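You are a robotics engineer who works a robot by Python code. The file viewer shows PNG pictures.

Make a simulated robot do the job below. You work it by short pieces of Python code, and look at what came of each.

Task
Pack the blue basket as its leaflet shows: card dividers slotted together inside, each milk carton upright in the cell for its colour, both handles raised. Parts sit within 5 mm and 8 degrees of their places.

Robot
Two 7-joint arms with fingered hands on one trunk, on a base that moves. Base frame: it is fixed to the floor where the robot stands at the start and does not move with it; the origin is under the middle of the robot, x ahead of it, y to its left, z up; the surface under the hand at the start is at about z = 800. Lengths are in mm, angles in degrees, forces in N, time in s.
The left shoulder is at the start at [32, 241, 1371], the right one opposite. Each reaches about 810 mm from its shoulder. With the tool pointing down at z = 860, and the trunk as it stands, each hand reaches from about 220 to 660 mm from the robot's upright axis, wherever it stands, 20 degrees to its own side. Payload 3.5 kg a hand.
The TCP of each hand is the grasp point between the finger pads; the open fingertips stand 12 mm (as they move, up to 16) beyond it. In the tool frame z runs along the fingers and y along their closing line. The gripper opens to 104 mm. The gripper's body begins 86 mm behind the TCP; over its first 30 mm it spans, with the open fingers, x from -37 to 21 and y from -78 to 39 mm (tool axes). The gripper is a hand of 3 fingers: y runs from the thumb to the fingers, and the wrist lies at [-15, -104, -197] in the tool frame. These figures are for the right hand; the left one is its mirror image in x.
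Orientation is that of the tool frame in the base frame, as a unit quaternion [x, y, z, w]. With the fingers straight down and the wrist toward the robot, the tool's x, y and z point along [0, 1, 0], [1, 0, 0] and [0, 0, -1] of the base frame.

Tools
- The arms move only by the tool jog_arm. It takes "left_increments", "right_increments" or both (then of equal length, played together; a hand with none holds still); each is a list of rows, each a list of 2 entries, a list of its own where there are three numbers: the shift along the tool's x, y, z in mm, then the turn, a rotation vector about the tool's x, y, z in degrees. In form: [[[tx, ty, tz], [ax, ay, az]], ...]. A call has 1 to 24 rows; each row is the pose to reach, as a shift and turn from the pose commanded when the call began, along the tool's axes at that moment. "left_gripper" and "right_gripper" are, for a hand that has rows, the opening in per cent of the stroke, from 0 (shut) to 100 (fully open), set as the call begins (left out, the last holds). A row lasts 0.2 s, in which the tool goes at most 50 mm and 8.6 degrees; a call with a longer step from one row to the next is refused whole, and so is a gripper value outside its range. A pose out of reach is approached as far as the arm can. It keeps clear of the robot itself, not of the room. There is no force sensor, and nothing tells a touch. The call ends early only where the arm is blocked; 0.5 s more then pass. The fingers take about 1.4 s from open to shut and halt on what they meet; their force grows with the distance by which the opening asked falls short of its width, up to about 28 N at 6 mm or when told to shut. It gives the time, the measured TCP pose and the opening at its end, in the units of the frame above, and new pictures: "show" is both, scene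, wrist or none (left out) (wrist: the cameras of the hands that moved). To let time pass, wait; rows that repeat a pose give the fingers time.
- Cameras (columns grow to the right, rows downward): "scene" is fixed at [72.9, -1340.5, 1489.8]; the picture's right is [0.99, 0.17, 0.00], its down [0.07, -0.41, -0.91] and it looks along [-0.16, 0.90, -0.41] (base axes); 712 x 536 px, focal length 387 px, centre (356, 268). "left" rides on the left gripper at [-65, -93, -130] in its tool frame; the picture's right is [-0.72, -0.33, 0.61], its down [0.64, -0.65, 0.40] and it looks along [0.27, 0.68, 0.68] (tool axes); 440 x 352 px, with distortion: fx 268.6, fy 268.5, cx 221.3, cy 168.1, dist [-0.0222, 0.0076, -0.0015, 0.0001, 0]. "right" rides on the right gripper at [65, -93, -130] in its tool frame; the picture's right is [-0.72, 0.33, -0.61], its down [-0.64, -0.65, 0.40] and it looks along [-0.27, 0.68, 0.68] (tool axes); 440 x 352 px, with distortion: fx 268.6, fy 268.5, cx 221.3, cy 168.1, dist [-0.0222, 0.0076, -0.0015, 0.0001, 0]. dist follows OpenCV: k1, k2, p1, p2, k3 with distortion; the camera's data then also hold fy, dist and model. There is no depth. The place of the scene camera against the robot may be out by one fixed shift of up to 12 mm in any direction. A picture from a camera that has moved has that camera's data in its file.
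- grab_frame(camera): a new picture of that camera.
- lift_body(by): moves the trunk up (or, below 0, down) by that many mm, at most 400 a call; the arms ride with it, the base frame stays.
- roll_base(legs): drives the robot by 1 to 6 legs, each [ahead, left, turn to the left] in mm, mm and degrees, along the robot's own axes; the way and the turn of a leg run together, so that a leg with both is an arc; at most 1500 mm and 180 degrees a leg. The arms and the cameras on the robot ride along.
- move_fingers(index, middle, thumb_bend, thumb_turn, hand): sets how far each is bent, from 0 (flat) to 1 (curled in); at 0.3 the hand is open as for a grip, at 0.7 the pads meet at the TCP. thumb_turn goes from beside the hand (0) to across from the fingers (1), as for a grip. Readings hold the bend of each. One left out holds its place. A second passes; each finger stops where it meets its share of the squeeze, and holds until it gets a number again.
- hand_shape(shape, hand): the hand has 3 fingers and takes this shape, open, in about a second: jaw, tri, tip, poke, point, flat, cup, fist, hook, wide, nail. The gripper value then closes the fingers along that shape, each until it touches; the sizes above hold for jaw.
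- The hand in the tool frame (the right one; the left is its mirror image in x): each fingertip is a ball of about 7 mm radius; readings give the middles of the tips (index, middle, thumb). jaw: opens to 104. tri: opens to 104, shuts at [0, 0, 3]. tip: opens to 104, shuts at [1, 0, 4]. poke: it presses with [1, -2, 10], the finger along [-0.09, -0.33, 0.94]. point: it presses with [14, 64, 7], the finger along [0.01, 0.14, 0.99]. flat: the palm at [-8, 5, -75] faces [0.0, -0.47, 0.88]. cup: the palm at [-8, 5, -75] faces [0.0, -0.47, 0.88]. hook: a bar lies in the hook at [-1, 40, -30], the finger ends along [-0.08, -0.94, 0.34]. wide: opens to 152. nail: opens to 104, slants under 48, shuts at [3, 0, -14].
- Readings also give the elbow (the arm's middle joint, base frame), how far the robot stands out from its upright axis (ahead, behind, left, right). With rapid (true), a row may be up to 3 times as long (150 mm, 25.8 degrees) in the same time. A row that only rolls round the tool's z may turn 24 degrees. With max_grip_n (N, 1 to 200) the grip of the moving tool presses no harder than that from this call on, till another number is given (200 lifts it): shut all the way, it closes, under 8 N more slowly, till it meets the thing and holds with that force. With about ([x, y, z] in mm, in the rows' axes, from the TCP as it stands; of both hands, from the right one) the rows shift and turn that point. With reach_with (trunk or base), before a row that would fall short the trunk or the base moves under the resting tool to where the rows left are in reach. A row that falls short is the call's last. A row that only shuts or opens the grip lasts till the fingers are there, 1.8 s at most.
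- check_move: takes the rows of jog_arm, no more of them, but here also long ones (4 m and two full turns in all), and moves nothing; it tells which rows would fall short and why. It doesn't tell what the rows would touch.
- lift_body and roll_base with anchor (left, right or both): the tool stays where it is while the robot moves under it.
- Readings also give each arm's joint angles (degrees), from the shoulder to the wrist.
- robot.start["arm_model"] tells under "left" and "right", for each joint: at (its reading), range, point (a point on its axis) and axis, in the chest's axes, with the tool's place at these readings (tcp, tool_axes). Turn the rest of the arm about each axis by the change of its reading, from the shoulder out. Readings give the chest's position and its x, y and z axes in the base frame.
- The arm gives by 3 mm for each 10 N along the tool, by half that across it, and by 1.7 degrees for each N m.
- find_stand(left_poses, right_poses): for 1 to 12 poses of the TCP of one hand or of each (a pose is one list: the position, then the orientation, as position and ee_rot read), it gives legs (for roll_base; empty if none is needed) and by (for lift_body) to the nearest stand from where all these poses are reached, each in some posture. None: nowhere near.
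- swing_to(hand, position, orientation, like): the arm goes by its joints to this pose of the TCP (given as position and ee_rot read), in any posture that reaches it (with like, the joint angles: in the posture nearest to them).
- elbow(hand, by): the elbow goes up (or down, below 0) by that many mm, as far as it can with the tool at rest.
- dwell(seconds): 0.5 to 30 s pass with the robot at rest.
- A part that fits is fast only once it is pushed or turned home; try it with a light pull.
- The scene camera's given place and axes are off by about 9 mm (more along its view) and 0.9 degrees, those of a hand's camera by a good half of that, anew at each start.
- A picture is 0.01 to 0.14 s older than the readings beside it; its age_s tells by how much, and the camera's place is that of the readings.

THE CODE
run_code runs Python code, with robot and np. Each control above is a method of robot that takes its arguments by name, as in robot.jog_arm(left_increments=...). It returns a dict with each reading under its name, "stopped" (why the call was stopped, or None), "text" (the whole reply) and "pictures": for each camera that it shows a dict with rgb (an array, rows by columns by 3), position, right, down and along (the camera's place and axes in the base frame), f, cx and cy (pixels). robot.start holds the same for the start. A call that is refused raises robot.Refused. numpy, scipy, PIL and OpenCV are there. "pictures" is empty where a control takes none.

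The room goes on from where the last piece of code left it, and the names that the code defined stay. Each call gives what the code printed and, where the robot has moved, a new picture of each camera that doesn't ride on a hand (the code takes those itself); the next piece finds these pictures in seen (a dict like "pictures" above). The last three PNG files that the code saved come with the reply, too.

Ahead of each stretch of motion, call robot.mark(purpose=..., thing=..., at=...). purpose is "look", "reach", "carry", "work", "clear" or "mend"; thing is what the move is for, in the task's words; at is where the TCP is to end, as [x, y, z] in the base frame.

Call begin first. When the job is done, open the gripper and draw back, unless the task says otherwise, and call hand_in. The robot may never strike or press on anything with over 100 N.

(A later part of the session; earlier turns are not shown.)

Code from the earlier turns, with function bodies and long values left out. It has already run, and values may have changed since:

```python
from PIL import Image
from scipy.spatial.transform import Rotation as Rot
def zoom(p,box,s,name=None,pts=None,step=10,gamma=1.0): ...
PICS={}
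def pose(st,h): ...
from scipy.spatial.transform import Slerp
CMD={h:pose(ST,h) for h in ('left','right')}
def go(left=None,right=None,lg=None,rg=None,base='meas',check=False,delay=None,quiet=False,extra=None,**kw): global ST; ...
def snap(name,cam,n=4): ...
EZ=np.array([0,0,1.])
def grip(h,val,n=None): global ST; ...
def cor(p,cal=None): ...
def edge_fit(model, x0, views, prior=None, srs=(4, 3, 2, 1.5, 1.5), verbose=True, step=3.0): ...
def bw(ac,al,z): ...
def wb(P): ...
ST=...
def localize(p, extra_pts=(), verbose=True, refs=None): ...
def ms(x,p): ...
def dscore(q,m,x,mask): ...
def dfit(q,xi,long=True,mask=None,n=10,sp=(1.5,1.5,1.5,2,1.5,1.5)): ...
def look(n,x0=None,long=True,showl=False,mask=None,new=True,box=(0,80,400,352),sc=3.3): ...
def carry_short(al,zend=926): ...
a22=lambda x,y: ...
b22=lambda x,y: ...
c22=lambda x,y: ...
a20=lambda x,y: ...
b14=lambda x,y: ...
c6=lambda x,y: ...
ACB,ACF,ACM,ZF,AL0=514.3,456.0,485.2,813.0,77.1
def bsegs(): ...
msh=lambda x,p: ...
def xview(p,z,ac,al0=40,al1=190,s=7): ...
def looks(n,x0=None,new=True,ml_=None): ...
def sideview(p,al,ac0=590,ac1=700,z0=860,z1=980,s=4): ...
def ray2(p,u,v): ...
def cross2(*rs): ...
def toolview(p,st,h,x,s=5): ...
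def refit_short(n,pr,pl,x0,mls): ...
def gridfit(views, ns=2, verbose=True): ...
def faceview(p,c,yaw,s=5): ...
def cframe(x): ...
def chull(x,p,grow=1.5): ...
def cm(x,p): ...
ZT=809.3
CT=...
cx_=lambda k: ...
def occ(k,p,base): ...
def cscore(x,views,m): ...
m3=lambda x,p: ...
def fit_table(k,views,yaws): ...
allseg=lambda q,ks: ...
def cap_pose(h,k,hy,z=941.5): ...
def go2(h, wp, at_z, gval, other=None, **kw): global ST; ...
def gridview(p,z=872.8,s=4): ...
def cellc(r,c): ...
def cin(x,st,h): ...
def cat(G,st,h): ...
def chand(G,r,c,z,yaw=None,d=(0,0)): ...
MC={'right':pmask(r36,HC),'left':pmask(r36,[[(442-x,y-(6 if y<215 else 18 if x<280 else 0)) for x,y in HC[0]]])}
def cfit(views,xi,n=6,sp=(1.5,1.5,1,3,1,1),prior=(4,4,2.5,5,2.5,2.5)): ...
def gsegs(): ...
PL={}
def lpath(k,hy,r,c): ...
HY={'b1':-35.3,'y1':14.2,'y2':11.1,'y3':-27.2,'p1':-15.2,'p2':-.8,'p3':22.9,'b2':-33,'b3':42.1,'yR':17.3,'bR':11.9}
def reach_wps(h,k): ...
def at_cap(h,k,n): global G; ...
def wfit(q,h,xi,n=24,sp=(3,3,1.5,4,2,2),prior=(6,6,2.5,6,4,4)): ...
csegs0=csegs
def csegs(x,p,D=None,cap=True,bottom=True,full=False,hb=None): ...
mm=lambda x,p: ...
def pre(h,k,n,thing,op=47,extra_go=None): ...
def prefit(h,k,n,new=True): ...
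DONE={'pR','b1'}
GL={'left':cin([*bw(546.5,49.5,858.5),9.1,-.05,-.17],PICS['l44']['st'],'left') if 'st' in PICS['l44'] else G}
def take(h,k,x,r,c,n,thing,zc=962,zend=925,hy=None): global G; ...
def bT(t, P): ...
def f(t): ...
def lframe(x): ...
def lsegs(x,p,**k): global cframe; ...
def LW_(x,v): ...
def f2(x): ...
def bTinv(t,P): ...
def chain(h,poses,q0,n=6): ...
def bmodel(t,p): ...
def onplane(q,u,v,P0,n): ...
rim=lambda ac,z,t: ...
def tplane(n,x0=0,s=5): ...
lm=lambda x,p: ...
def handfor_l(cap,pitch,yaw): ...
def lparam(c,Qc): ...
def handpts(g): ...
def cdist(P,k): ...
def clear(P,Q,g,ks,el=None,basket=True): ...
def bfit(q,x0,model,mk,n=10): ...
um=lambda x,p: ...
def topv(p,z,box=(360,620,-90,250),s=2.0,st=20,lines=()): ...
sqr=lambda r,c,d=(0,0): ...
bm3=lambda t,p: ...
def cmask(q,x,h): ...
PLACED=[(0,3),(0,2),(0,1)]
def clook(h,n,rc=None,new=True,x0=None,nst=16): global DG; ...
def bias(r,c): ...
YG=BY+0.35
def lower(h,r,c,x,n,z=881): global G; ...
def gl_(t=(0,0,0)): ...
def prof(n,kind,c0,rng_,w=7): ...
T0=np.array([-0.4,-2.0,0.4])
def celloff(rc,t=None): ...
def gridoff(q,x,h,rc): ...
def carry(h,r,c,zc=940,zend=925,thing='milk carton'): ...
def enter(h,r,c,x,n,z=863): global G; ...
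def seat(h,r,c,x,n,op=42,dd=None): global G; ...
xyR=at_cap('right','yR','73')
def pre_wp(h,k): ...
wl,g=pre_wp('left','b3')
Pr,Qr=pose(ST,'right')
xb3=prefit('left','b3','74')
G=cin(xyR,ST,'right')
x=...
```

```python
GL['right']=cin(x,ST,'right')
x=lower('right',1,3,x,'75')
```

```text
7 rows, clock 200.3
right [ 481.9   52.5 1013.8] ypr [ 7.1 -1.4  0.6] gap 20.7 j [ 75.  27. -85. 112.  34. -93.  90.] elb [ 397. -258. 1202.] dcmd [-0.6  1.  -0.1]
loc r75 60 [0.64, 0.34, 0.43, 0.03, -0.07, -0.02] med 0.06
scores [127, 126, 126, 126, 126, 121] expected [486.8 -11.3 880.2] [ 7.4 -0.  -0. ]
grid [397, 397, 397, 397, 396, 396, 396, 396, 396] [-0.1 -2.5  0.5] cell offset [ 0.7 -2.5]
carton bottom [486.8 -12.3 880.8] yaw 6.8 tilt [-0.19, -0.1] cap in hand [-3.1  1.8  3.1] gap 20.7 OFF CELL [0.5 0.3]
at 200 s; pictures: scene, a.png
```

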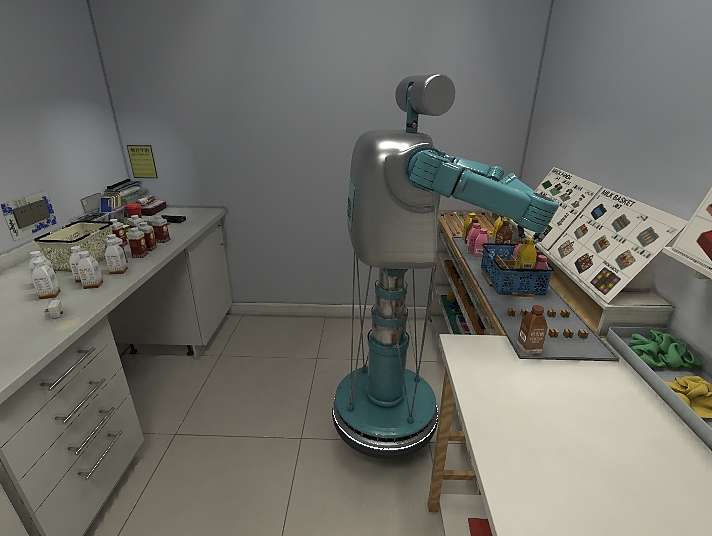

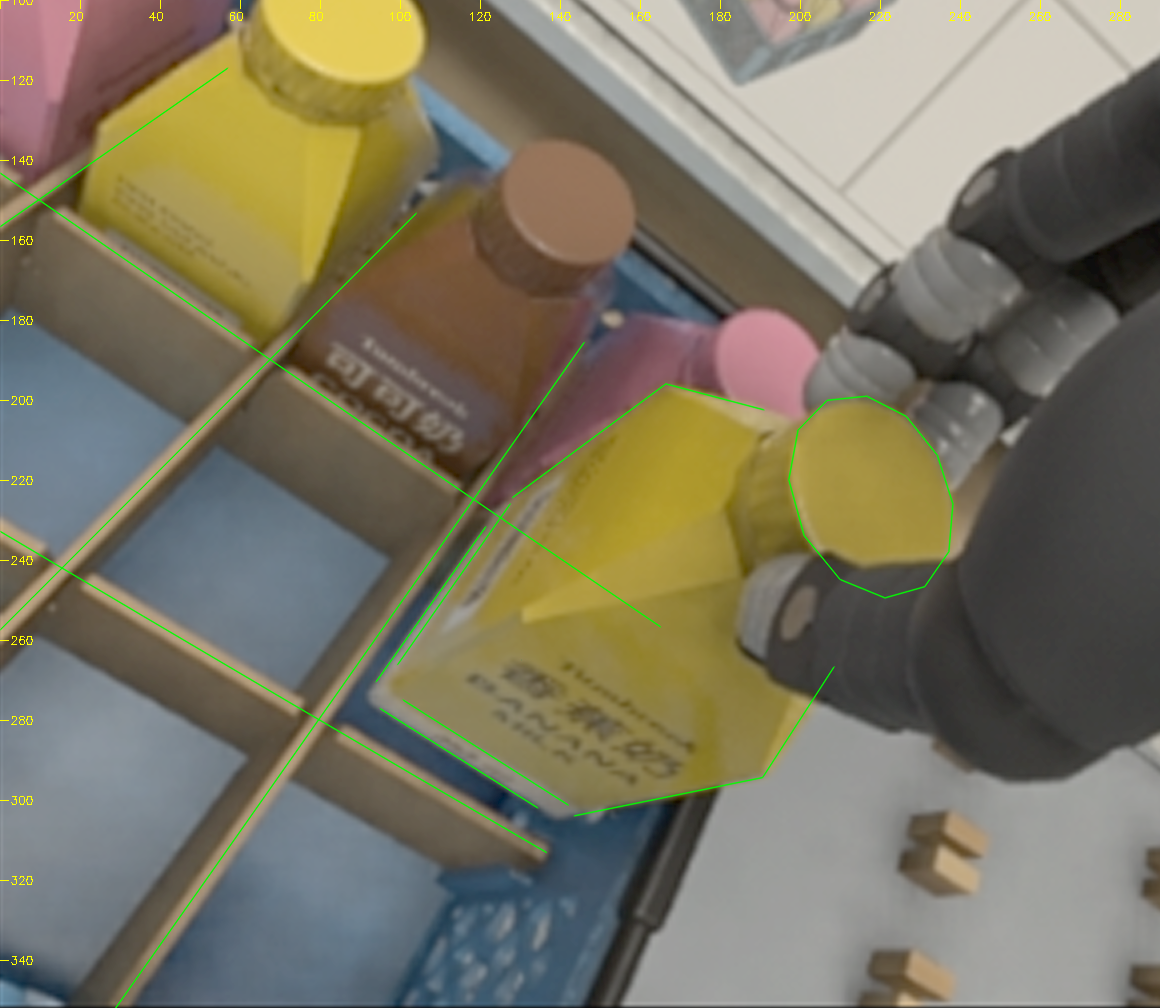

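```python
DG=DG+[0.3,0]
x=enter('right',1,3,x,'76')
def entered(x,h): return x[2]<866.5 and max(abs(x[4:]))<2 and 17<ST[h+'_finger_gap']<28
if entered(x,'right'): x=seat('right',1,3,x,'77',op=38)
```

```text
6 rows, clock 201.9
right [ 483.5   51.2 1002.6] ypr [ 8.  -1.5  1.1] gap 21.7 j [ 75.  28. -86. 112.  34. -91.  90.] elb [ 395. -263. 1200.] dcmd [0.8 0.5 6.5]
loc r76 60 [-0.1, -0.07, 0.08, 0.0, -0.01, -0.02] med 0.05
scores [110, 110, 110, 110, 110, 109] expected [488.7 -12.7 869.6] [ 7.7  0.3 -0.2]
grid [350, 350, 350, 350, 350, 350, 269, 269, 269] [ 0.6 -2.4  0.1] cell offset [ 0.8 -2.4]
carton bottom [489.6 -12.9 872.2] yaw 5.9 tilt [0.14, -1.52] cap in hand [-2.6 -0.   0.4] gap 21.7 OFF CELL [ 3.1 -0.4]
at 202 s; pictures: scene, a.png
```

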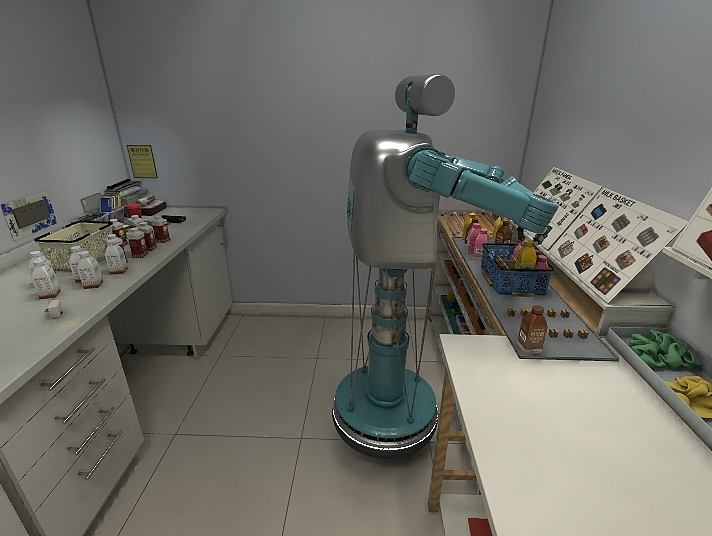

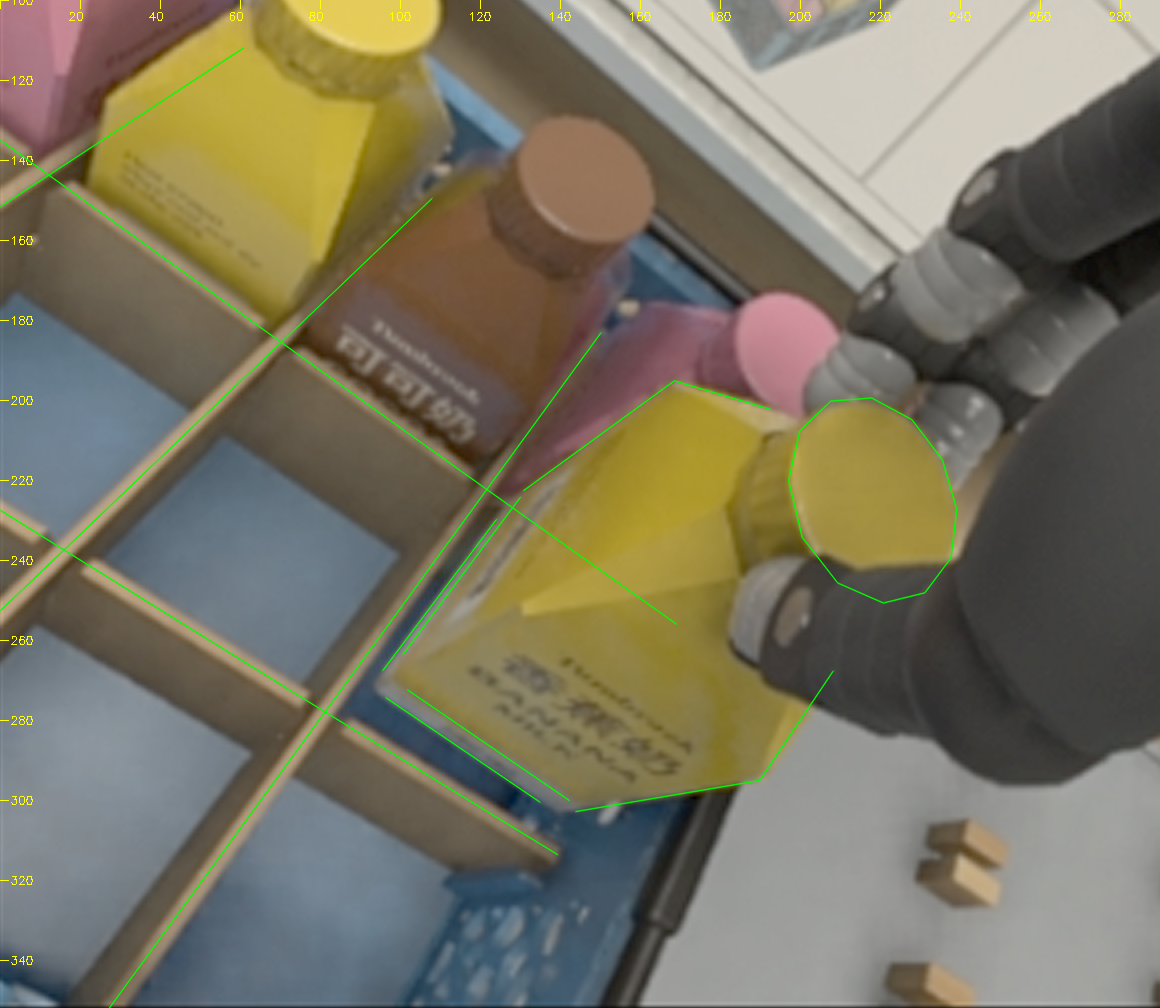

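```python
def retry(h,r,c,x,n,Gfree):
    global G
    Gl=cin(x,ST,h); G=((Gl[0]+Gfree[0])/2,Slerp([0,1],Rot.concatenate([Gl[1],Gfree[1]]))(0.5))
    P,Q=pose(ST,h); Pc,Qc=CMD[h]; Pt,Qt=chand(G,r,c,877,YG,d=DG)
    robot.mark(purpose='mend',thing='milk carton',at=Pt.tolist())
    go(**{h:[(np.r_[Pc[:2],Pt[2]],Qc,7),(Pt,Qt,4)]},base='cmd',v=7,acc=8,w=2,blend=1)
    x=clook(h,n,(r,c),nst=2); robot.mark(purpose='carry',thing='milk carton',at=chand(G,r,c,ZF)[0].tolist()); return x
x=retry('right',1,3,x,'77',G)
```

```text
4 rows, clock 203.0
right [ 482.9   51.6 1010.3] ypr [ 8.8 -0.7  1.2] gap 21.6 j [ 75.  28. -85. 112.  35. -91.  89.] elb [ 392. -262. 1202.] dcmd [ 0.1 -0.1  1.5]
loc r77 59 [-0.49, -0.01, -0.01, 0.0, -0.02, 0.05] med 0.05
scores [122, 122, 122, 121, 121, 121] expected [486.8 -11.8 878.5] [ 7.5  0.3 -0.1]
grid [378, 378, 378, 378, 378, 378, 378, 378, 378] [ 0.1 -2.3  0.4] cell offset [ 0.7 -2.3]
carton bottom [486.4 -10.5 877.6] yaw 7.6 tilt [0.43, -0.23] cap in hand [-1.7  0.2  2.6] gap 21.6 OFF CELL [0.1 1.9]
at 203 s; pictures: scene, a.png
```

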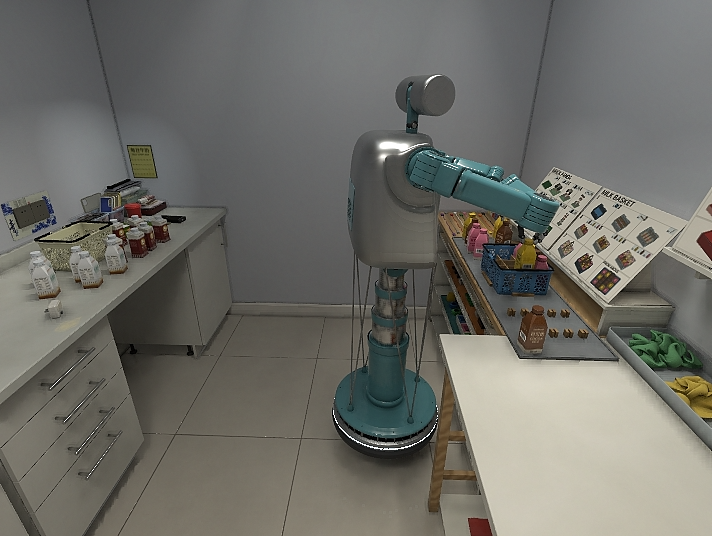

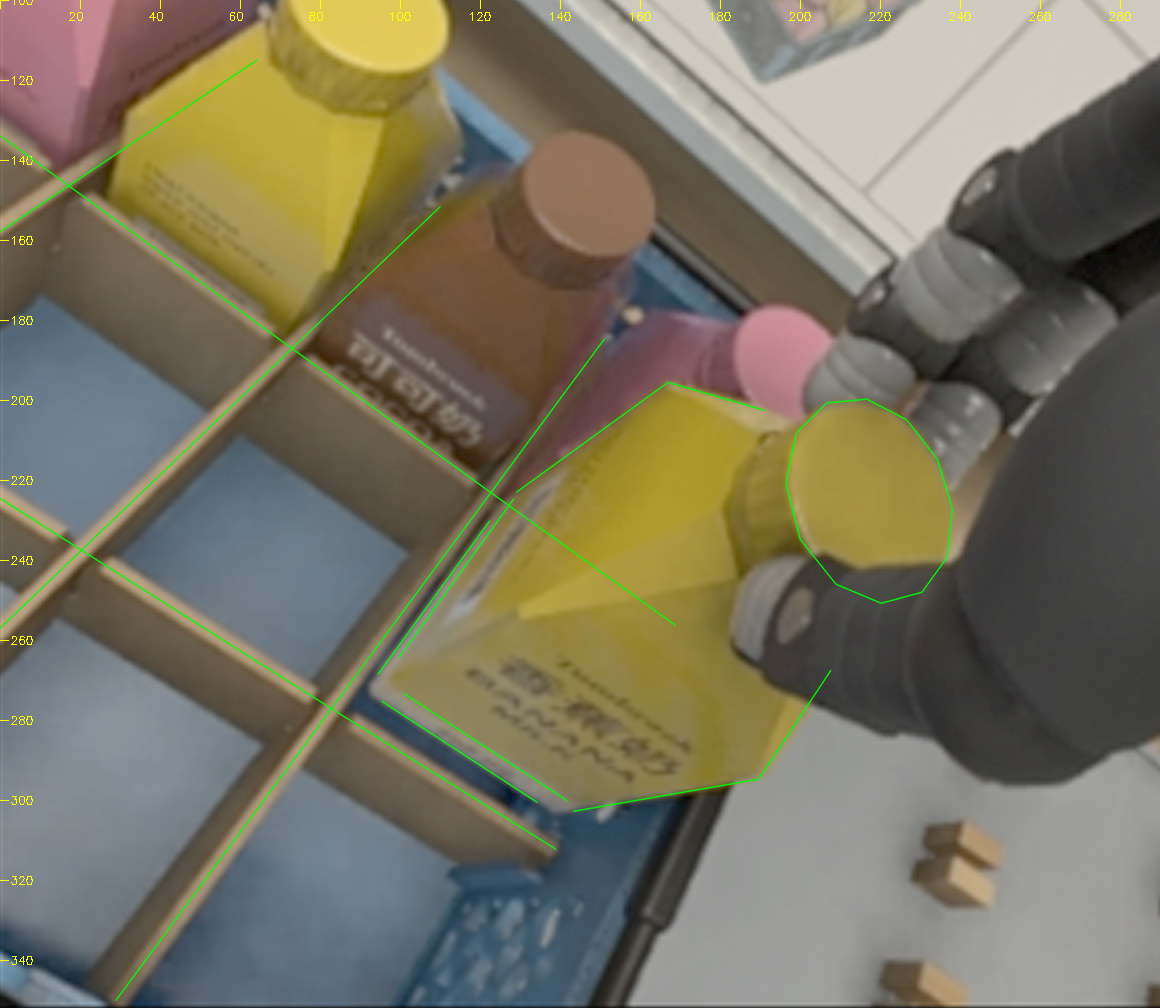

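```python
for n in ('r75','r77'): print(n,'F',prof(n,'L',456,(-30,8)),prof(n,'L',456,(25,65)),'B',prof(n,'L',515,(25,65)),'S2',prof(n,'S',17.5,(462,490)),prof(n,'S',17.5,(415,450)))
print(cellc(1,3)+DG)
def enter(h,r,c,x,n,z=864,dd=(0,0)):
    global G
    G=cin(x,ST,h); z0=x[2]; d=DG-bias(r,c)*[0.15,0]+dd
    go(**{h:[chand(G,r,c,max(z0-4,876),YG,d=d)+(5,),chand(G,r,c,z,YG,d=d)+(6,)]},w=2,blend=1.5,acc=10)
    return clook(h,n,(r,c),nst=2)
def entered(x,h): return x[2]<868 and max(abs(x[4:]))<2 and 17<ST[h+'_finger_gap']<28
x=enter('right',1,3,x,'78',dd=(-0.8,-0.3))
if entered(x,'right'): x=seat('right',1,3,x,'79',op=38)
```

```text
r75 F (np.float64(456.5), np.float64(3.0)) (np.float64(455.9), np.float64(3.0)) B (np.float64(514.8), np.float64(3.2)) S2 (np.float64(17.1), np.float64(3.2)) (np.float64(16.5), np.float64(3.2))
r77 F (np.float64(456.6), np.float64(3.2)) (np.float64(456.0), np.float64(3.2)) B (np.float64(515.0), np.float64(3.2)) S2 (np.float64(12.4), np.float64(2.6)) (np.float64(16.9), np.float64(3.2))
[486.4 -12.4]
5 rows, clock 204.2
right [483.3  51.  995.7] ypr [ 8.8 -0.   0.6] gap 21.3 j [ 74.  28. -86. 111.  34. -90.  89.] elb [ 391. -260. 1191.] dcmd [0.6 0.7 0.6]
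loc r78 57 [0.03, 0.29, 0.99, 0.03, -0.02, -0.01] med 0.05
scores [114, 113, 113, 112, 112, 112] expected [485.  -12.4 863.1] [ 7.6 -0.2  0.5]
grid [349, 348, 347, 347, 347, 346, 346, 346, 346] [-0.1 -2.4  0.6] cell offset [ 0.8 -2.4]
carton bottom [484.  -10.2 865.4] yaw 7.3 tilt [0.85, 0.5] cap in hand [-1.8 -1.   0.3] gap 21.3 OFF CELL [-2.4  2.3]
5 rows, clock 205.7
right [483.3  51.2 945.5] ypr [ 9.2 -0.9 -0.2] gap 21.6 j [ 70.  26. -90. 106.  28. -85.  90.] elb [ 385. -256. 1174.] dcmd [-0.5  0.5  3.5]
grip right gap 38.9 [[7.0, 26.7, 3.9], [-10.6, 26.8, 3.6], [-0.5, -27.7, 2.9]] [481.8, 51.8, 942.3] 206.9 None
loc r79 28 [0.1, 0.09, 0.25, 0.01, -0.01, 0.01] med 0.07
seated [487.5 -13.1 814.2] 9.0 cell [486.4 -12.5] gap before 21.6
at 207 s; pictures: scene, a.png, c.png
```

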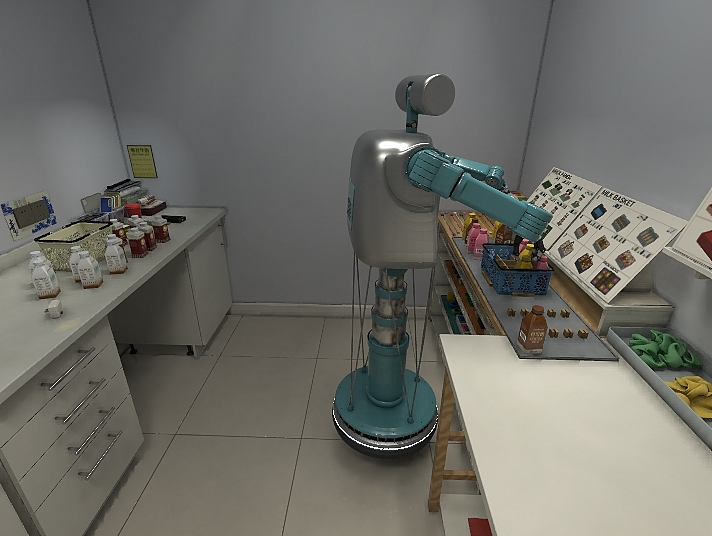

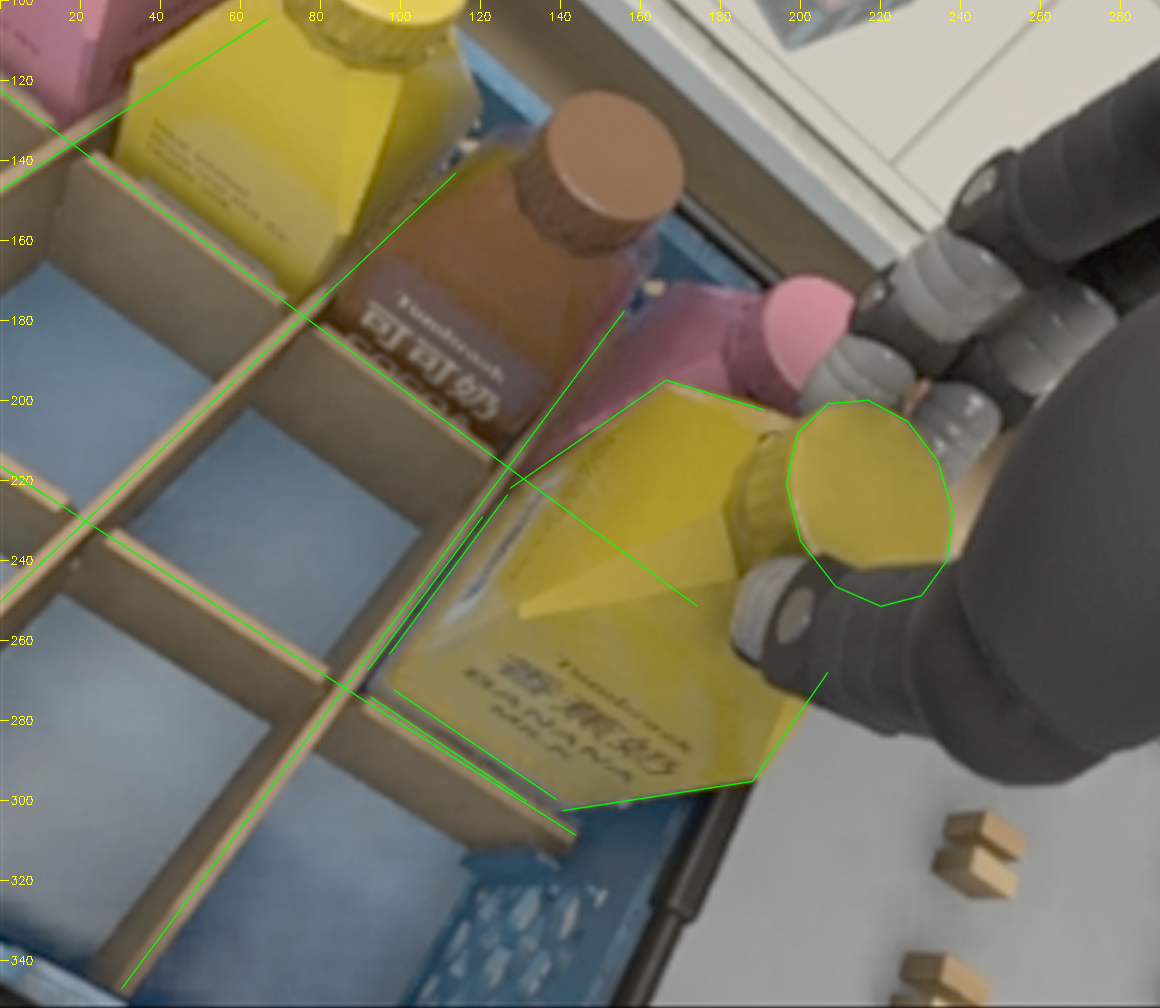

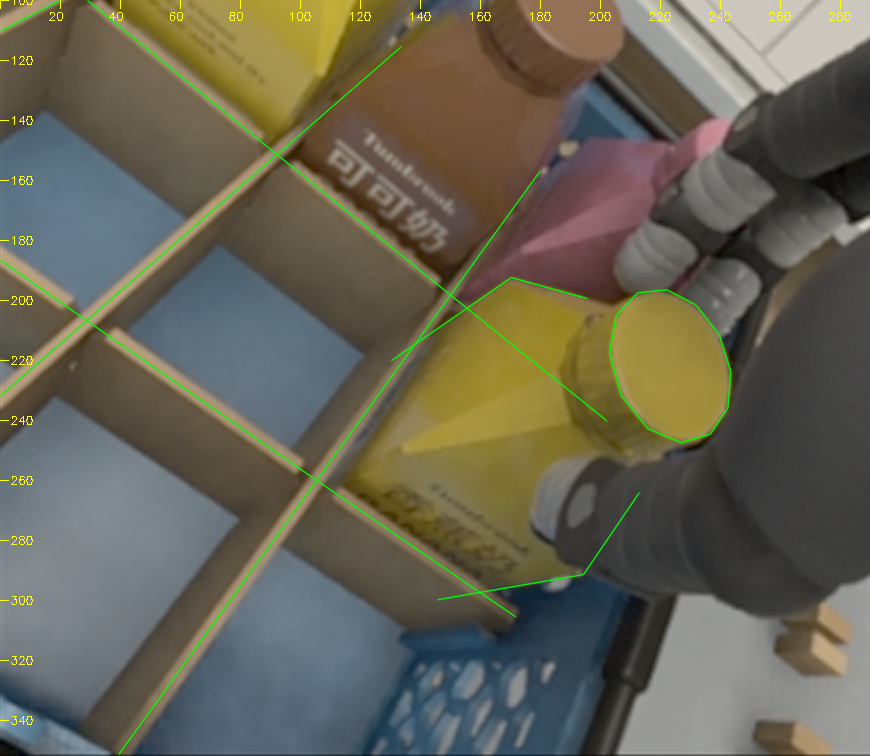

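```python
wr,g=pre_wp('right','bR'); robot.mark(purpose='reach',thing='brown milk carton',at=g.tolist())
CT['b3']=[xb3[0],xb3[1],xb3[3]]; gl,Qgl=cap_pose('left','b3',xb3[3],z=942)
go(right=wr,left=[(gl+12*EZ,Qgl,14),(gl,Qgl,10)],v=48,acc=18)
x=prefit('right','bR','80')
xb3=at_cap('left','b3','80'); Gb3=G
```

```text
12 rows, clock 209.7
left [500.2 483.9 943. ] ypr [35.2  0.4  0.1] gap 43.9 j [ 74.  45. -86.  77.  44. -57.  67.] elb [ 140.  487. 1212.] dcmd [0.2 3.3 1.3]
right [ 433.9 -323.6  969.9] ypr [11.9 -0.1  0.1] gap 39.7 j [ 65. 103. -95. 131.  35. -36.  61.] elb [ 153. -521. 1309.] dcmd [1.1 2.3 0.5]
localize: too few 0
bR scores [108, 108, 108, 108, 108, 108] [ 432.2 -328.7  810.4   11.5] was [ 432.3 -327.4  809.3   11.9]
localize: too few 0
b3 score 93 [496.3 485.4 810.6  35.4   0.    0. ] was [497.1 486.2 809.3  34.9] cap in hand [ 3.5 -2.3  2.5]
at 210 s; pictures: scene, b.png, a.png
```

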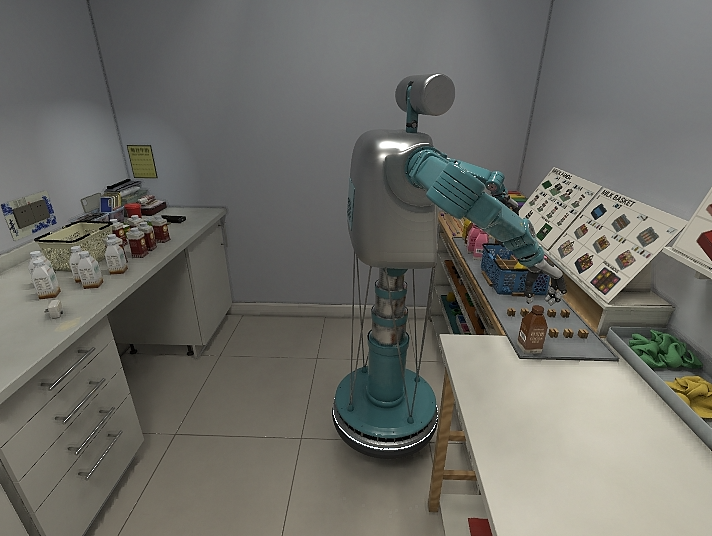

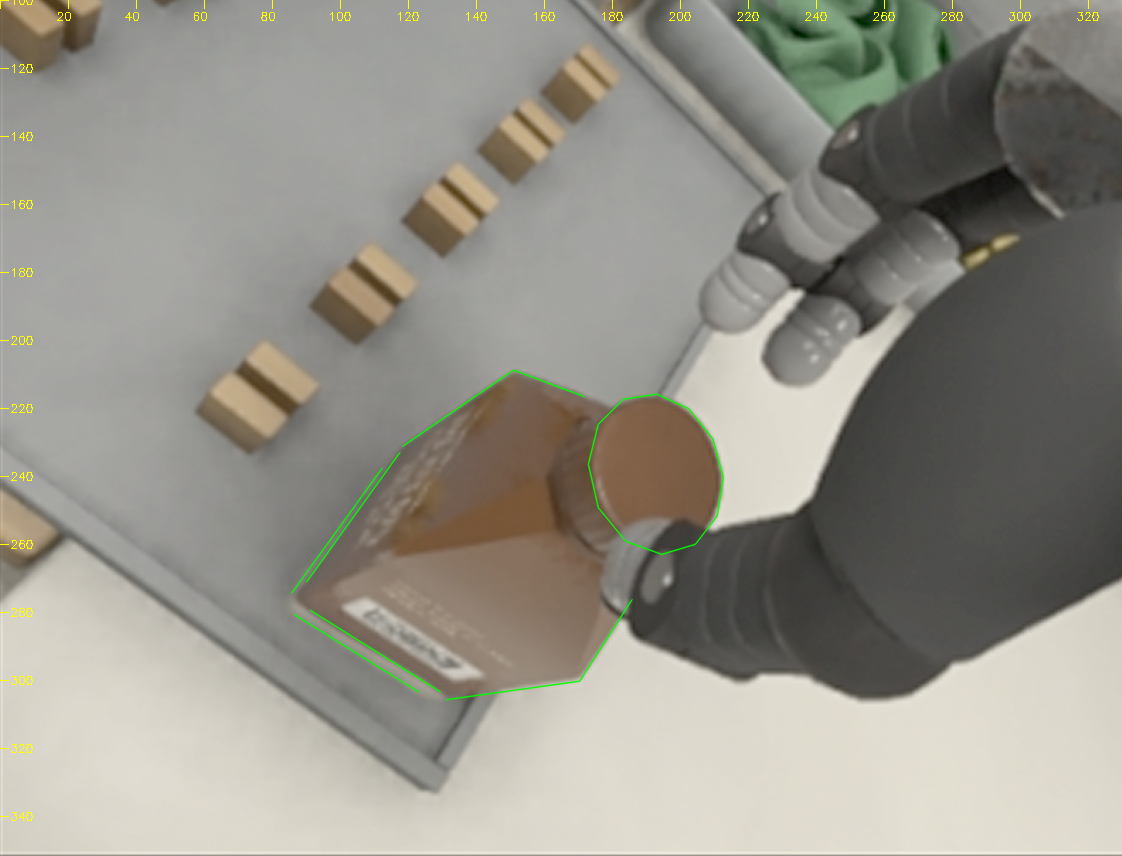

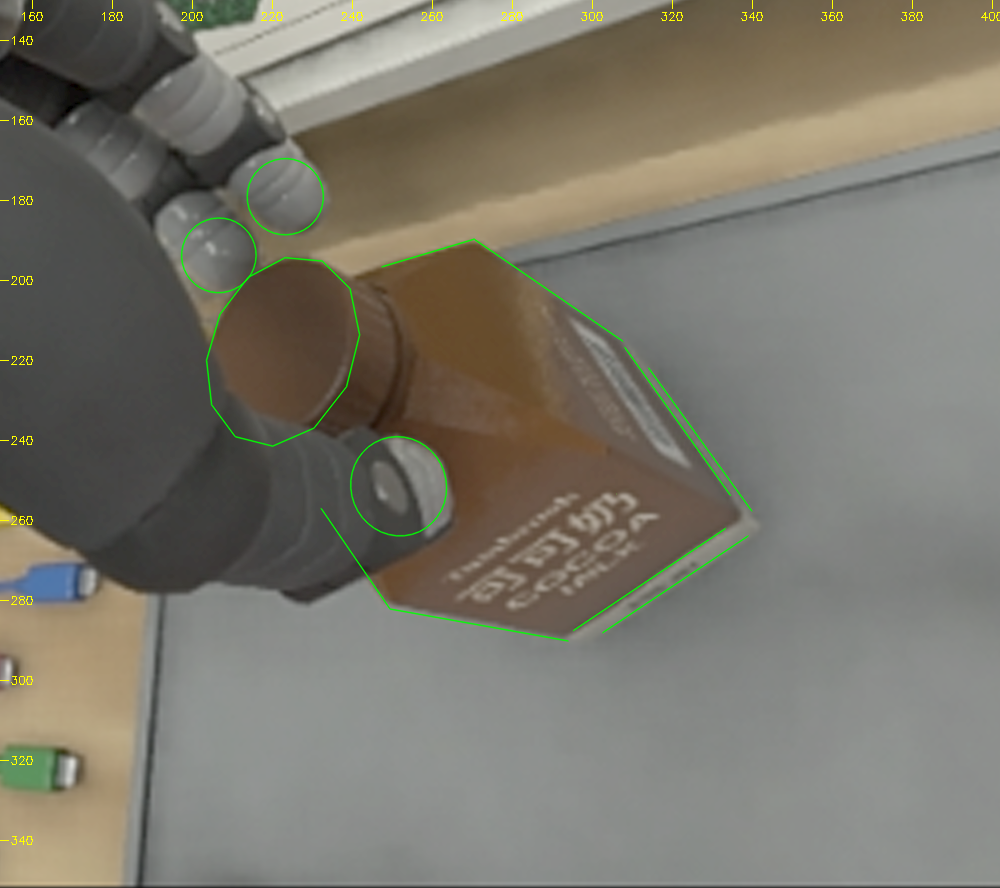

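```python
def take(h,k,x,r,c,n,thing,zc=964,zend=925,hy=None,op=45):
    global G
    CT[k]=[x[0],x[1],x[3]]; hy=x[3] if hy is None else hy
    g,Qg=cap_pose(h,k,hy,z=941.3+np.clip(x[2]-ZT,-1.5,1.5)*0.7)
    kw={h[0]+'g':op} if ST[h+'_finger_gap']<43 else {}
    go(**{h:[(g+14*EZ,Qg,14),(g,Qg,14)]},v=20,acc=12,**kw)
    G0=cin(x,ST,h); print('cap in hand before',G0[0]+G0[1].apply([0,0,130]))
    return lift(h,k,G0,r,c,n,thing,zc,zend)
def lean(h,G0):
    if h not in GL: return G0
    zl=GL[h][1].apply([0,0,1.]); z0=G0[1].apply([0,0,1.]); Rl=Rot.from_rotvec(np.cross(z0,zl))
    cap=GL[h][0]+130*zl; cap[2]=(G0[0]+130*z0)[2]; return (cap-130*zl,Rl*G0[1])
def lift(h,k,G0,r,c,n,thing,zc=964,zend=925,other=None):
    global G
    grip(h,0,20); DONE.add(k)
    if not 17<ST[h+'_finger_gap']<33: print('ODD GAP'); return None
    G=lean(h,G0)
    go(**{h:carry(h,r,c,zc,zend,thing)},**(other or {}),v=42,acc=16)
    x=clook(h,n,(r,c)); GL[h]=cin(x,ST,h); return x
def lower(h,r,c,x,n,z=878):
    global G,GF
    G=cin(x,ST,h); z0=x[2]; b=bias(r,c)+DG
    wp=[chand(G,r,c,z0-8,YG,d=b)+(9,)]
    if r!=1: wp+=[chand(G,r,c,899,YG,d=b)+(14,),chand(G,r,c,889,YG,d=DG+bias(r,c)*[.15,0])+(10,)]
    else: wp+=[chand(G,r,c,895,YG,d=DG)+(16,)]
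    wp+=[chand(G,r,c,z,YG,d=DG+bias(r,c)*[.15,0])+(12,)]
    go(**{h:wp},w=3,blend=3,acc=16)
    x=clook(h,n,(r,c),nst=2); GF=cin(x,ST,h); return x
def seat(h,r,c,x,n,op=38):
    global G
    G=GF; cc=np.array(cellc(r,c)); d=DG0
    go(**{h:[chand(G,r,c,848,YG,d=d)+(9,),chand(G,r,c,ZF-0.5,YG,d=d)]},v=16,acc=10,w=2)
    P,Q=pose(ST,h); Pc=CMD[h][0]
    if ST['stopped'] or (P-Pc)[2]>5.5 or not 15<ST[h+'_finger_gap']<30: print('CHECK'); return clook(h,n,(r,c),nst=2)
    robot.mark(purpose='clear',thing='milk carton',at=(P+[0,0,45]).tolist())
    gp=ST[h+'_finger_gap']; grip(h,op); PLACED.append((r,c))
    q=localize(snap(h[0]+n,h)); mc=lambda y,p:csegs0([y[0],y[1],y[2],y[3],0,0],p,bottom=False)
    y=edge_fit(mc,np.r_[bw(*(cc+DG),ZF),YG],[(q,MC[h])],prior=[2,2,2,3],srs=(4,2,1.5,1),verbose=False)
    print('seated',wb(y[:3]),round(y[3],1),'cell',(cc+DG).round(1),'gap before',gp); PL[(r,c)]=y
    box=(0,100,290,352) if h=='right' else (150,100,440,352)
    zoom(q,box,3,'c.png',step=20,gamma=.6,pts=[np.array(s_) for s_ in mc(y,q)]+[bT([T0[0],T0[1],0,0,0,T0[2]],g_) for g_ in gsegs()]); return y
def enter(h,r,c,x,n,z=864,dd=(0,0)):
    global G,GF,DG0
    G=GF=cin(x,ST,h); z0=x[2]; DG0=DG.copy(); d=DG-bias(r,c)*[0.15,0]+dd
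    go(**{h:[chand(G,r,c,max(z0-4,876),YG,d=d)+(5,),chand(G,r,c,z,YG,d=d)+(6,)]},w=2,blend=1.5,acc=10)
    return clook(h,n,(r,c),nst=2)
T0=np.array([-0.15,-2.2,0.4])
x=take('right','bR',x,1,2,'81','brown milk carton')
```

```text
3 rows, clock 210.7
right [ 431.5 -326.8  942.5] ypr [11.3 -0.3 -0.4] gap 46.4 j [  65.  100. -100.  128.   26.  -34.   69.] elb [ 164. -514. 1302.] dcmd [1.1 2.1 0.9]
cap in hand before [-2.   0.3  2.1]
grip right gap 24.5 [[6.1, 21.1, 4.7], [-10.8, 18.6, 3.6], [0.7, -19.1, 3.4]] [431.4, -327.0, 942.8] 212.2 None
18 rows, clock 216.3
right [ 471.7  107.9 1057.9] ypr [ 7.7 -1.2  0.5] gap 22.1 j [  77.   16.  -79.  106.   37. -100.   88.] elb [ 398. -198. 1210.] dcmd [-0.2 -0.1  2.1]
loc r81 46 [0.11, -0.44, 0.3, -0.01, -0.0, -0.03] med 0.06
scores [141, 139, 139, 139, 138, 138] expected [483.1  44.8 925.8] [ 7.9 -0.2  0.2]
grid [368, 368, 368, 368, 368, 368, 366, 366, 366] [ 0.2 -2.4  0.3] cell offset [ 0.4 -2.4]
carton bottom [484.4  47.6 923.5] yaw 9.5 tilt [1.02, -0.02] cap in hand [-2.3  2.4  4.5] gap 22.1 OFF CELL [-1.3  1.1]
at 216 s; pictures: scene, a.png
```

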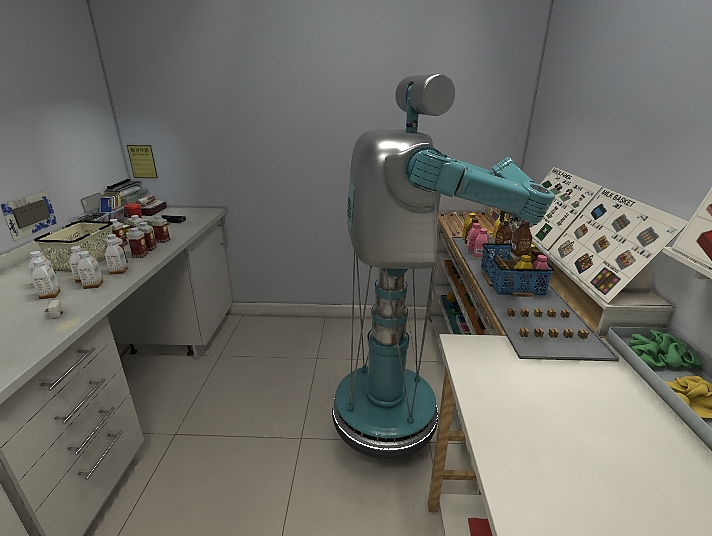

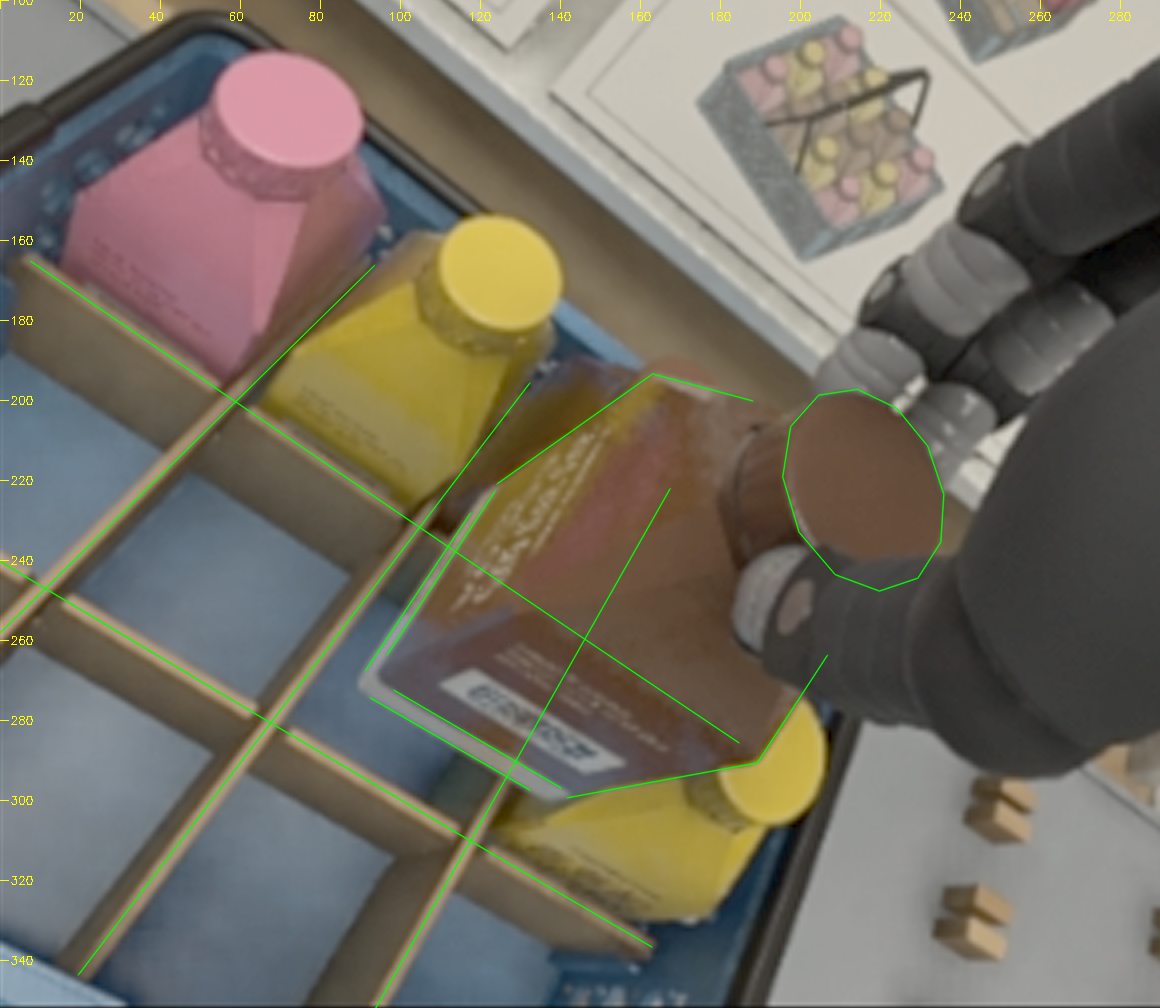

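```python
x=lower('right',1,2,x,'82')
print('F',prof('r82','L',456,(25,65)),'B',prof('r82','L',515,(85,125)),'S1',prof('r82','S',76,(462,490)),prof('r82','S',76,(415,450)),'S2',prof('r82','S',17,(415,450)))
```

```text
7 rows, clock 218.1
right [ 473.6  108.9 1011.8] ypr [ 6.  -1.2 -0.3] gap 21.8 j [ 73.  15. -82. 102.  32. -98.  89.] elb [ 390. -192. 1185.] dcmd [ 0.  -0.8  1.5]
loc r82 52 [0.21, 0.8, -1.06, 0.02, -0.01, -0.02] med 0.06
scores [146, 146, 146, 146, 146, 143] expected [486.3  46.4 877.4] [ 7.8  0.2 -0.1]
grid [394, 393, 393, 393, 393, 393, 253, 253, 252] [ 0.5 -2.2  0.3] cell offset [ 0.6 -2.2]
carton bottom [486.8  46.6 878. ] yaw 7.8 tilt [-0.36, -0.06] cap in hand [-0.7  3.2  3.9] gap 21.8 OFF CELL [ 0.9 -0.1]
F (np.float64(456.2), np.float64(3.2)) B (np.float64(514.9), np.float64(3.0)) S1 (np.float64(76.0), np.float64(3.2)) (np.float64(75.8), np.float64(3.2)) S2 (np.float64(17.1), np.float64(3.0))
at 218 s; pictures: scene, a.png
```

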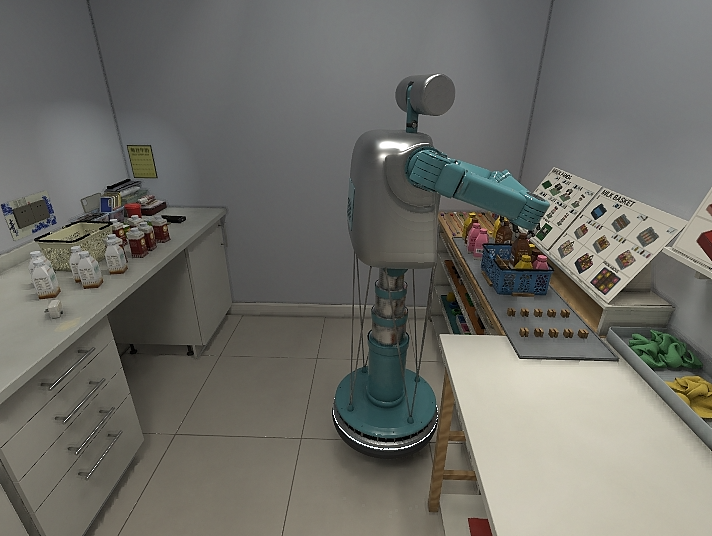

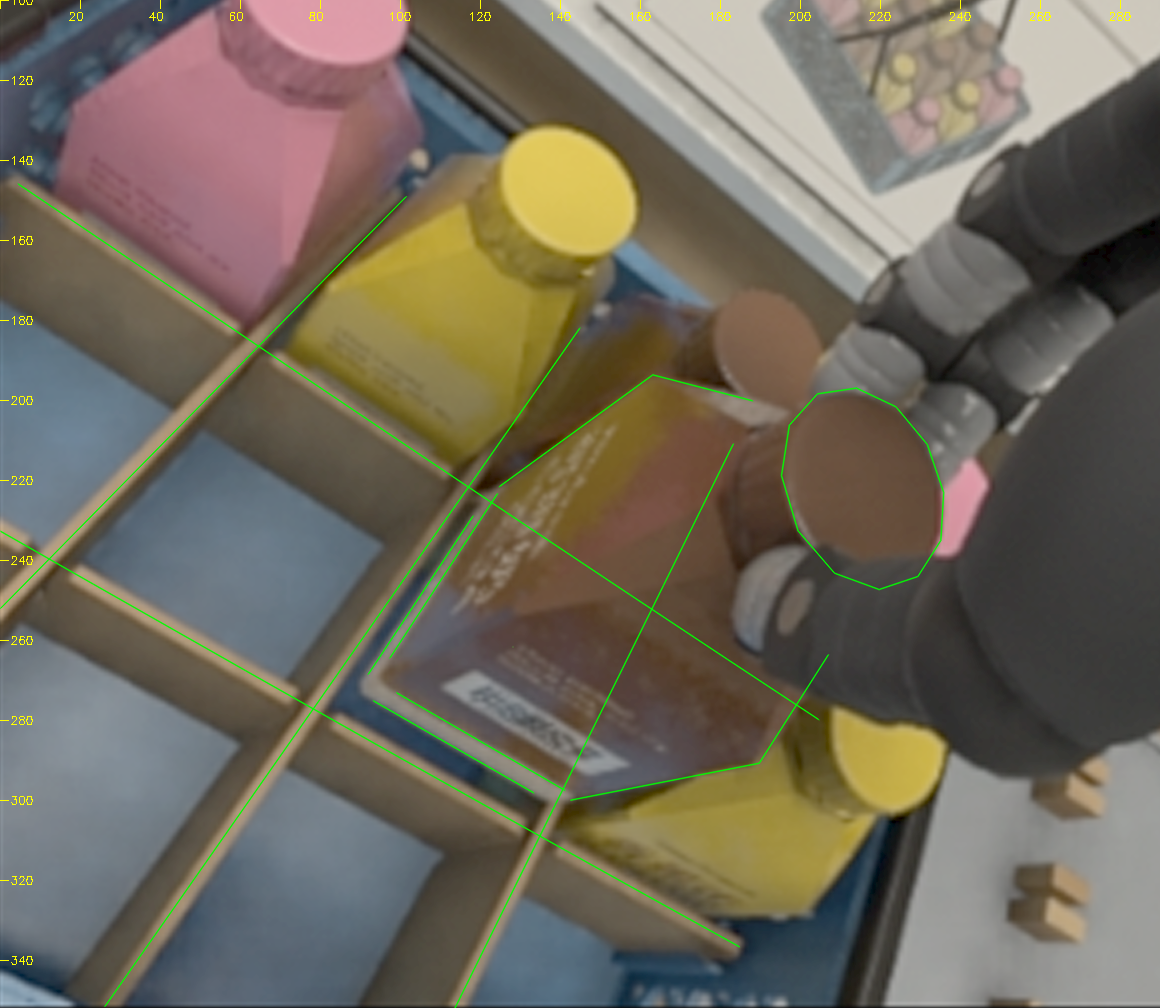

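```python
x=enter('right',1,2,x,'83',dd=(-0.4,0))
if entered(x,'right'): x=seat('right',1,2,x,'84')
```

```text
4 rows, clock 219.4
right [472.6 109.6 996.4] ypr [ 5.4 -1.   0.1] gap 20.6 j [ 73.  15. -84. 102.  32. -96.  91.] elb [ 388. -195. 1182.] dcmd [0.2 0.8 0.1]
loc r83 53 [0.54, -0.08, 0.43, 0.0, -0.03, 0.02] med 0.06
scores [146, 145, 145, 144, 144, 97] expected [485.6  48.6 862.6] [7.2 0.1 0.1]
grid [329, 329, 327, 327, 327, 327, 326, 244, 244] [ 0.3 -2.6  0.2] cell offset [ 0.4 -2.6]
carton bottom [484.1  48.9 864.5] yaw 8.5 tilt [-0.02, 0.3] cap in hand [-0.1  2.1  1.9] gap 20.6 OFF CELL [-1.6  2.6]
5 rows, clock 220.9
right [471.9 107.  947.3] ypr [ 6.  -1.2 -0.3] gap 20.6 j [ 68.  15. -87.  98.  26. -91.  92.] elb [ 378. -197. 1156.] dcmd [-0.9 -0.1  1.1]
grip right gap 38.4 [[5.6, 27.8, 3.9], [-10.2, 27.5, 4.3], [0.7, -27.9, 3.0]] [472.0, 106.9, 947.1] 222.1 None
loc r84 44 [0.09, -0.72, 0.99, -0.01, 0.0, 0.01] med 0.07
seated [486.   46.1 813.8] 6.5 cell [485.7  46.4] gap before 20.6
at 222 s; pictures: scene, a.png, c.png
```

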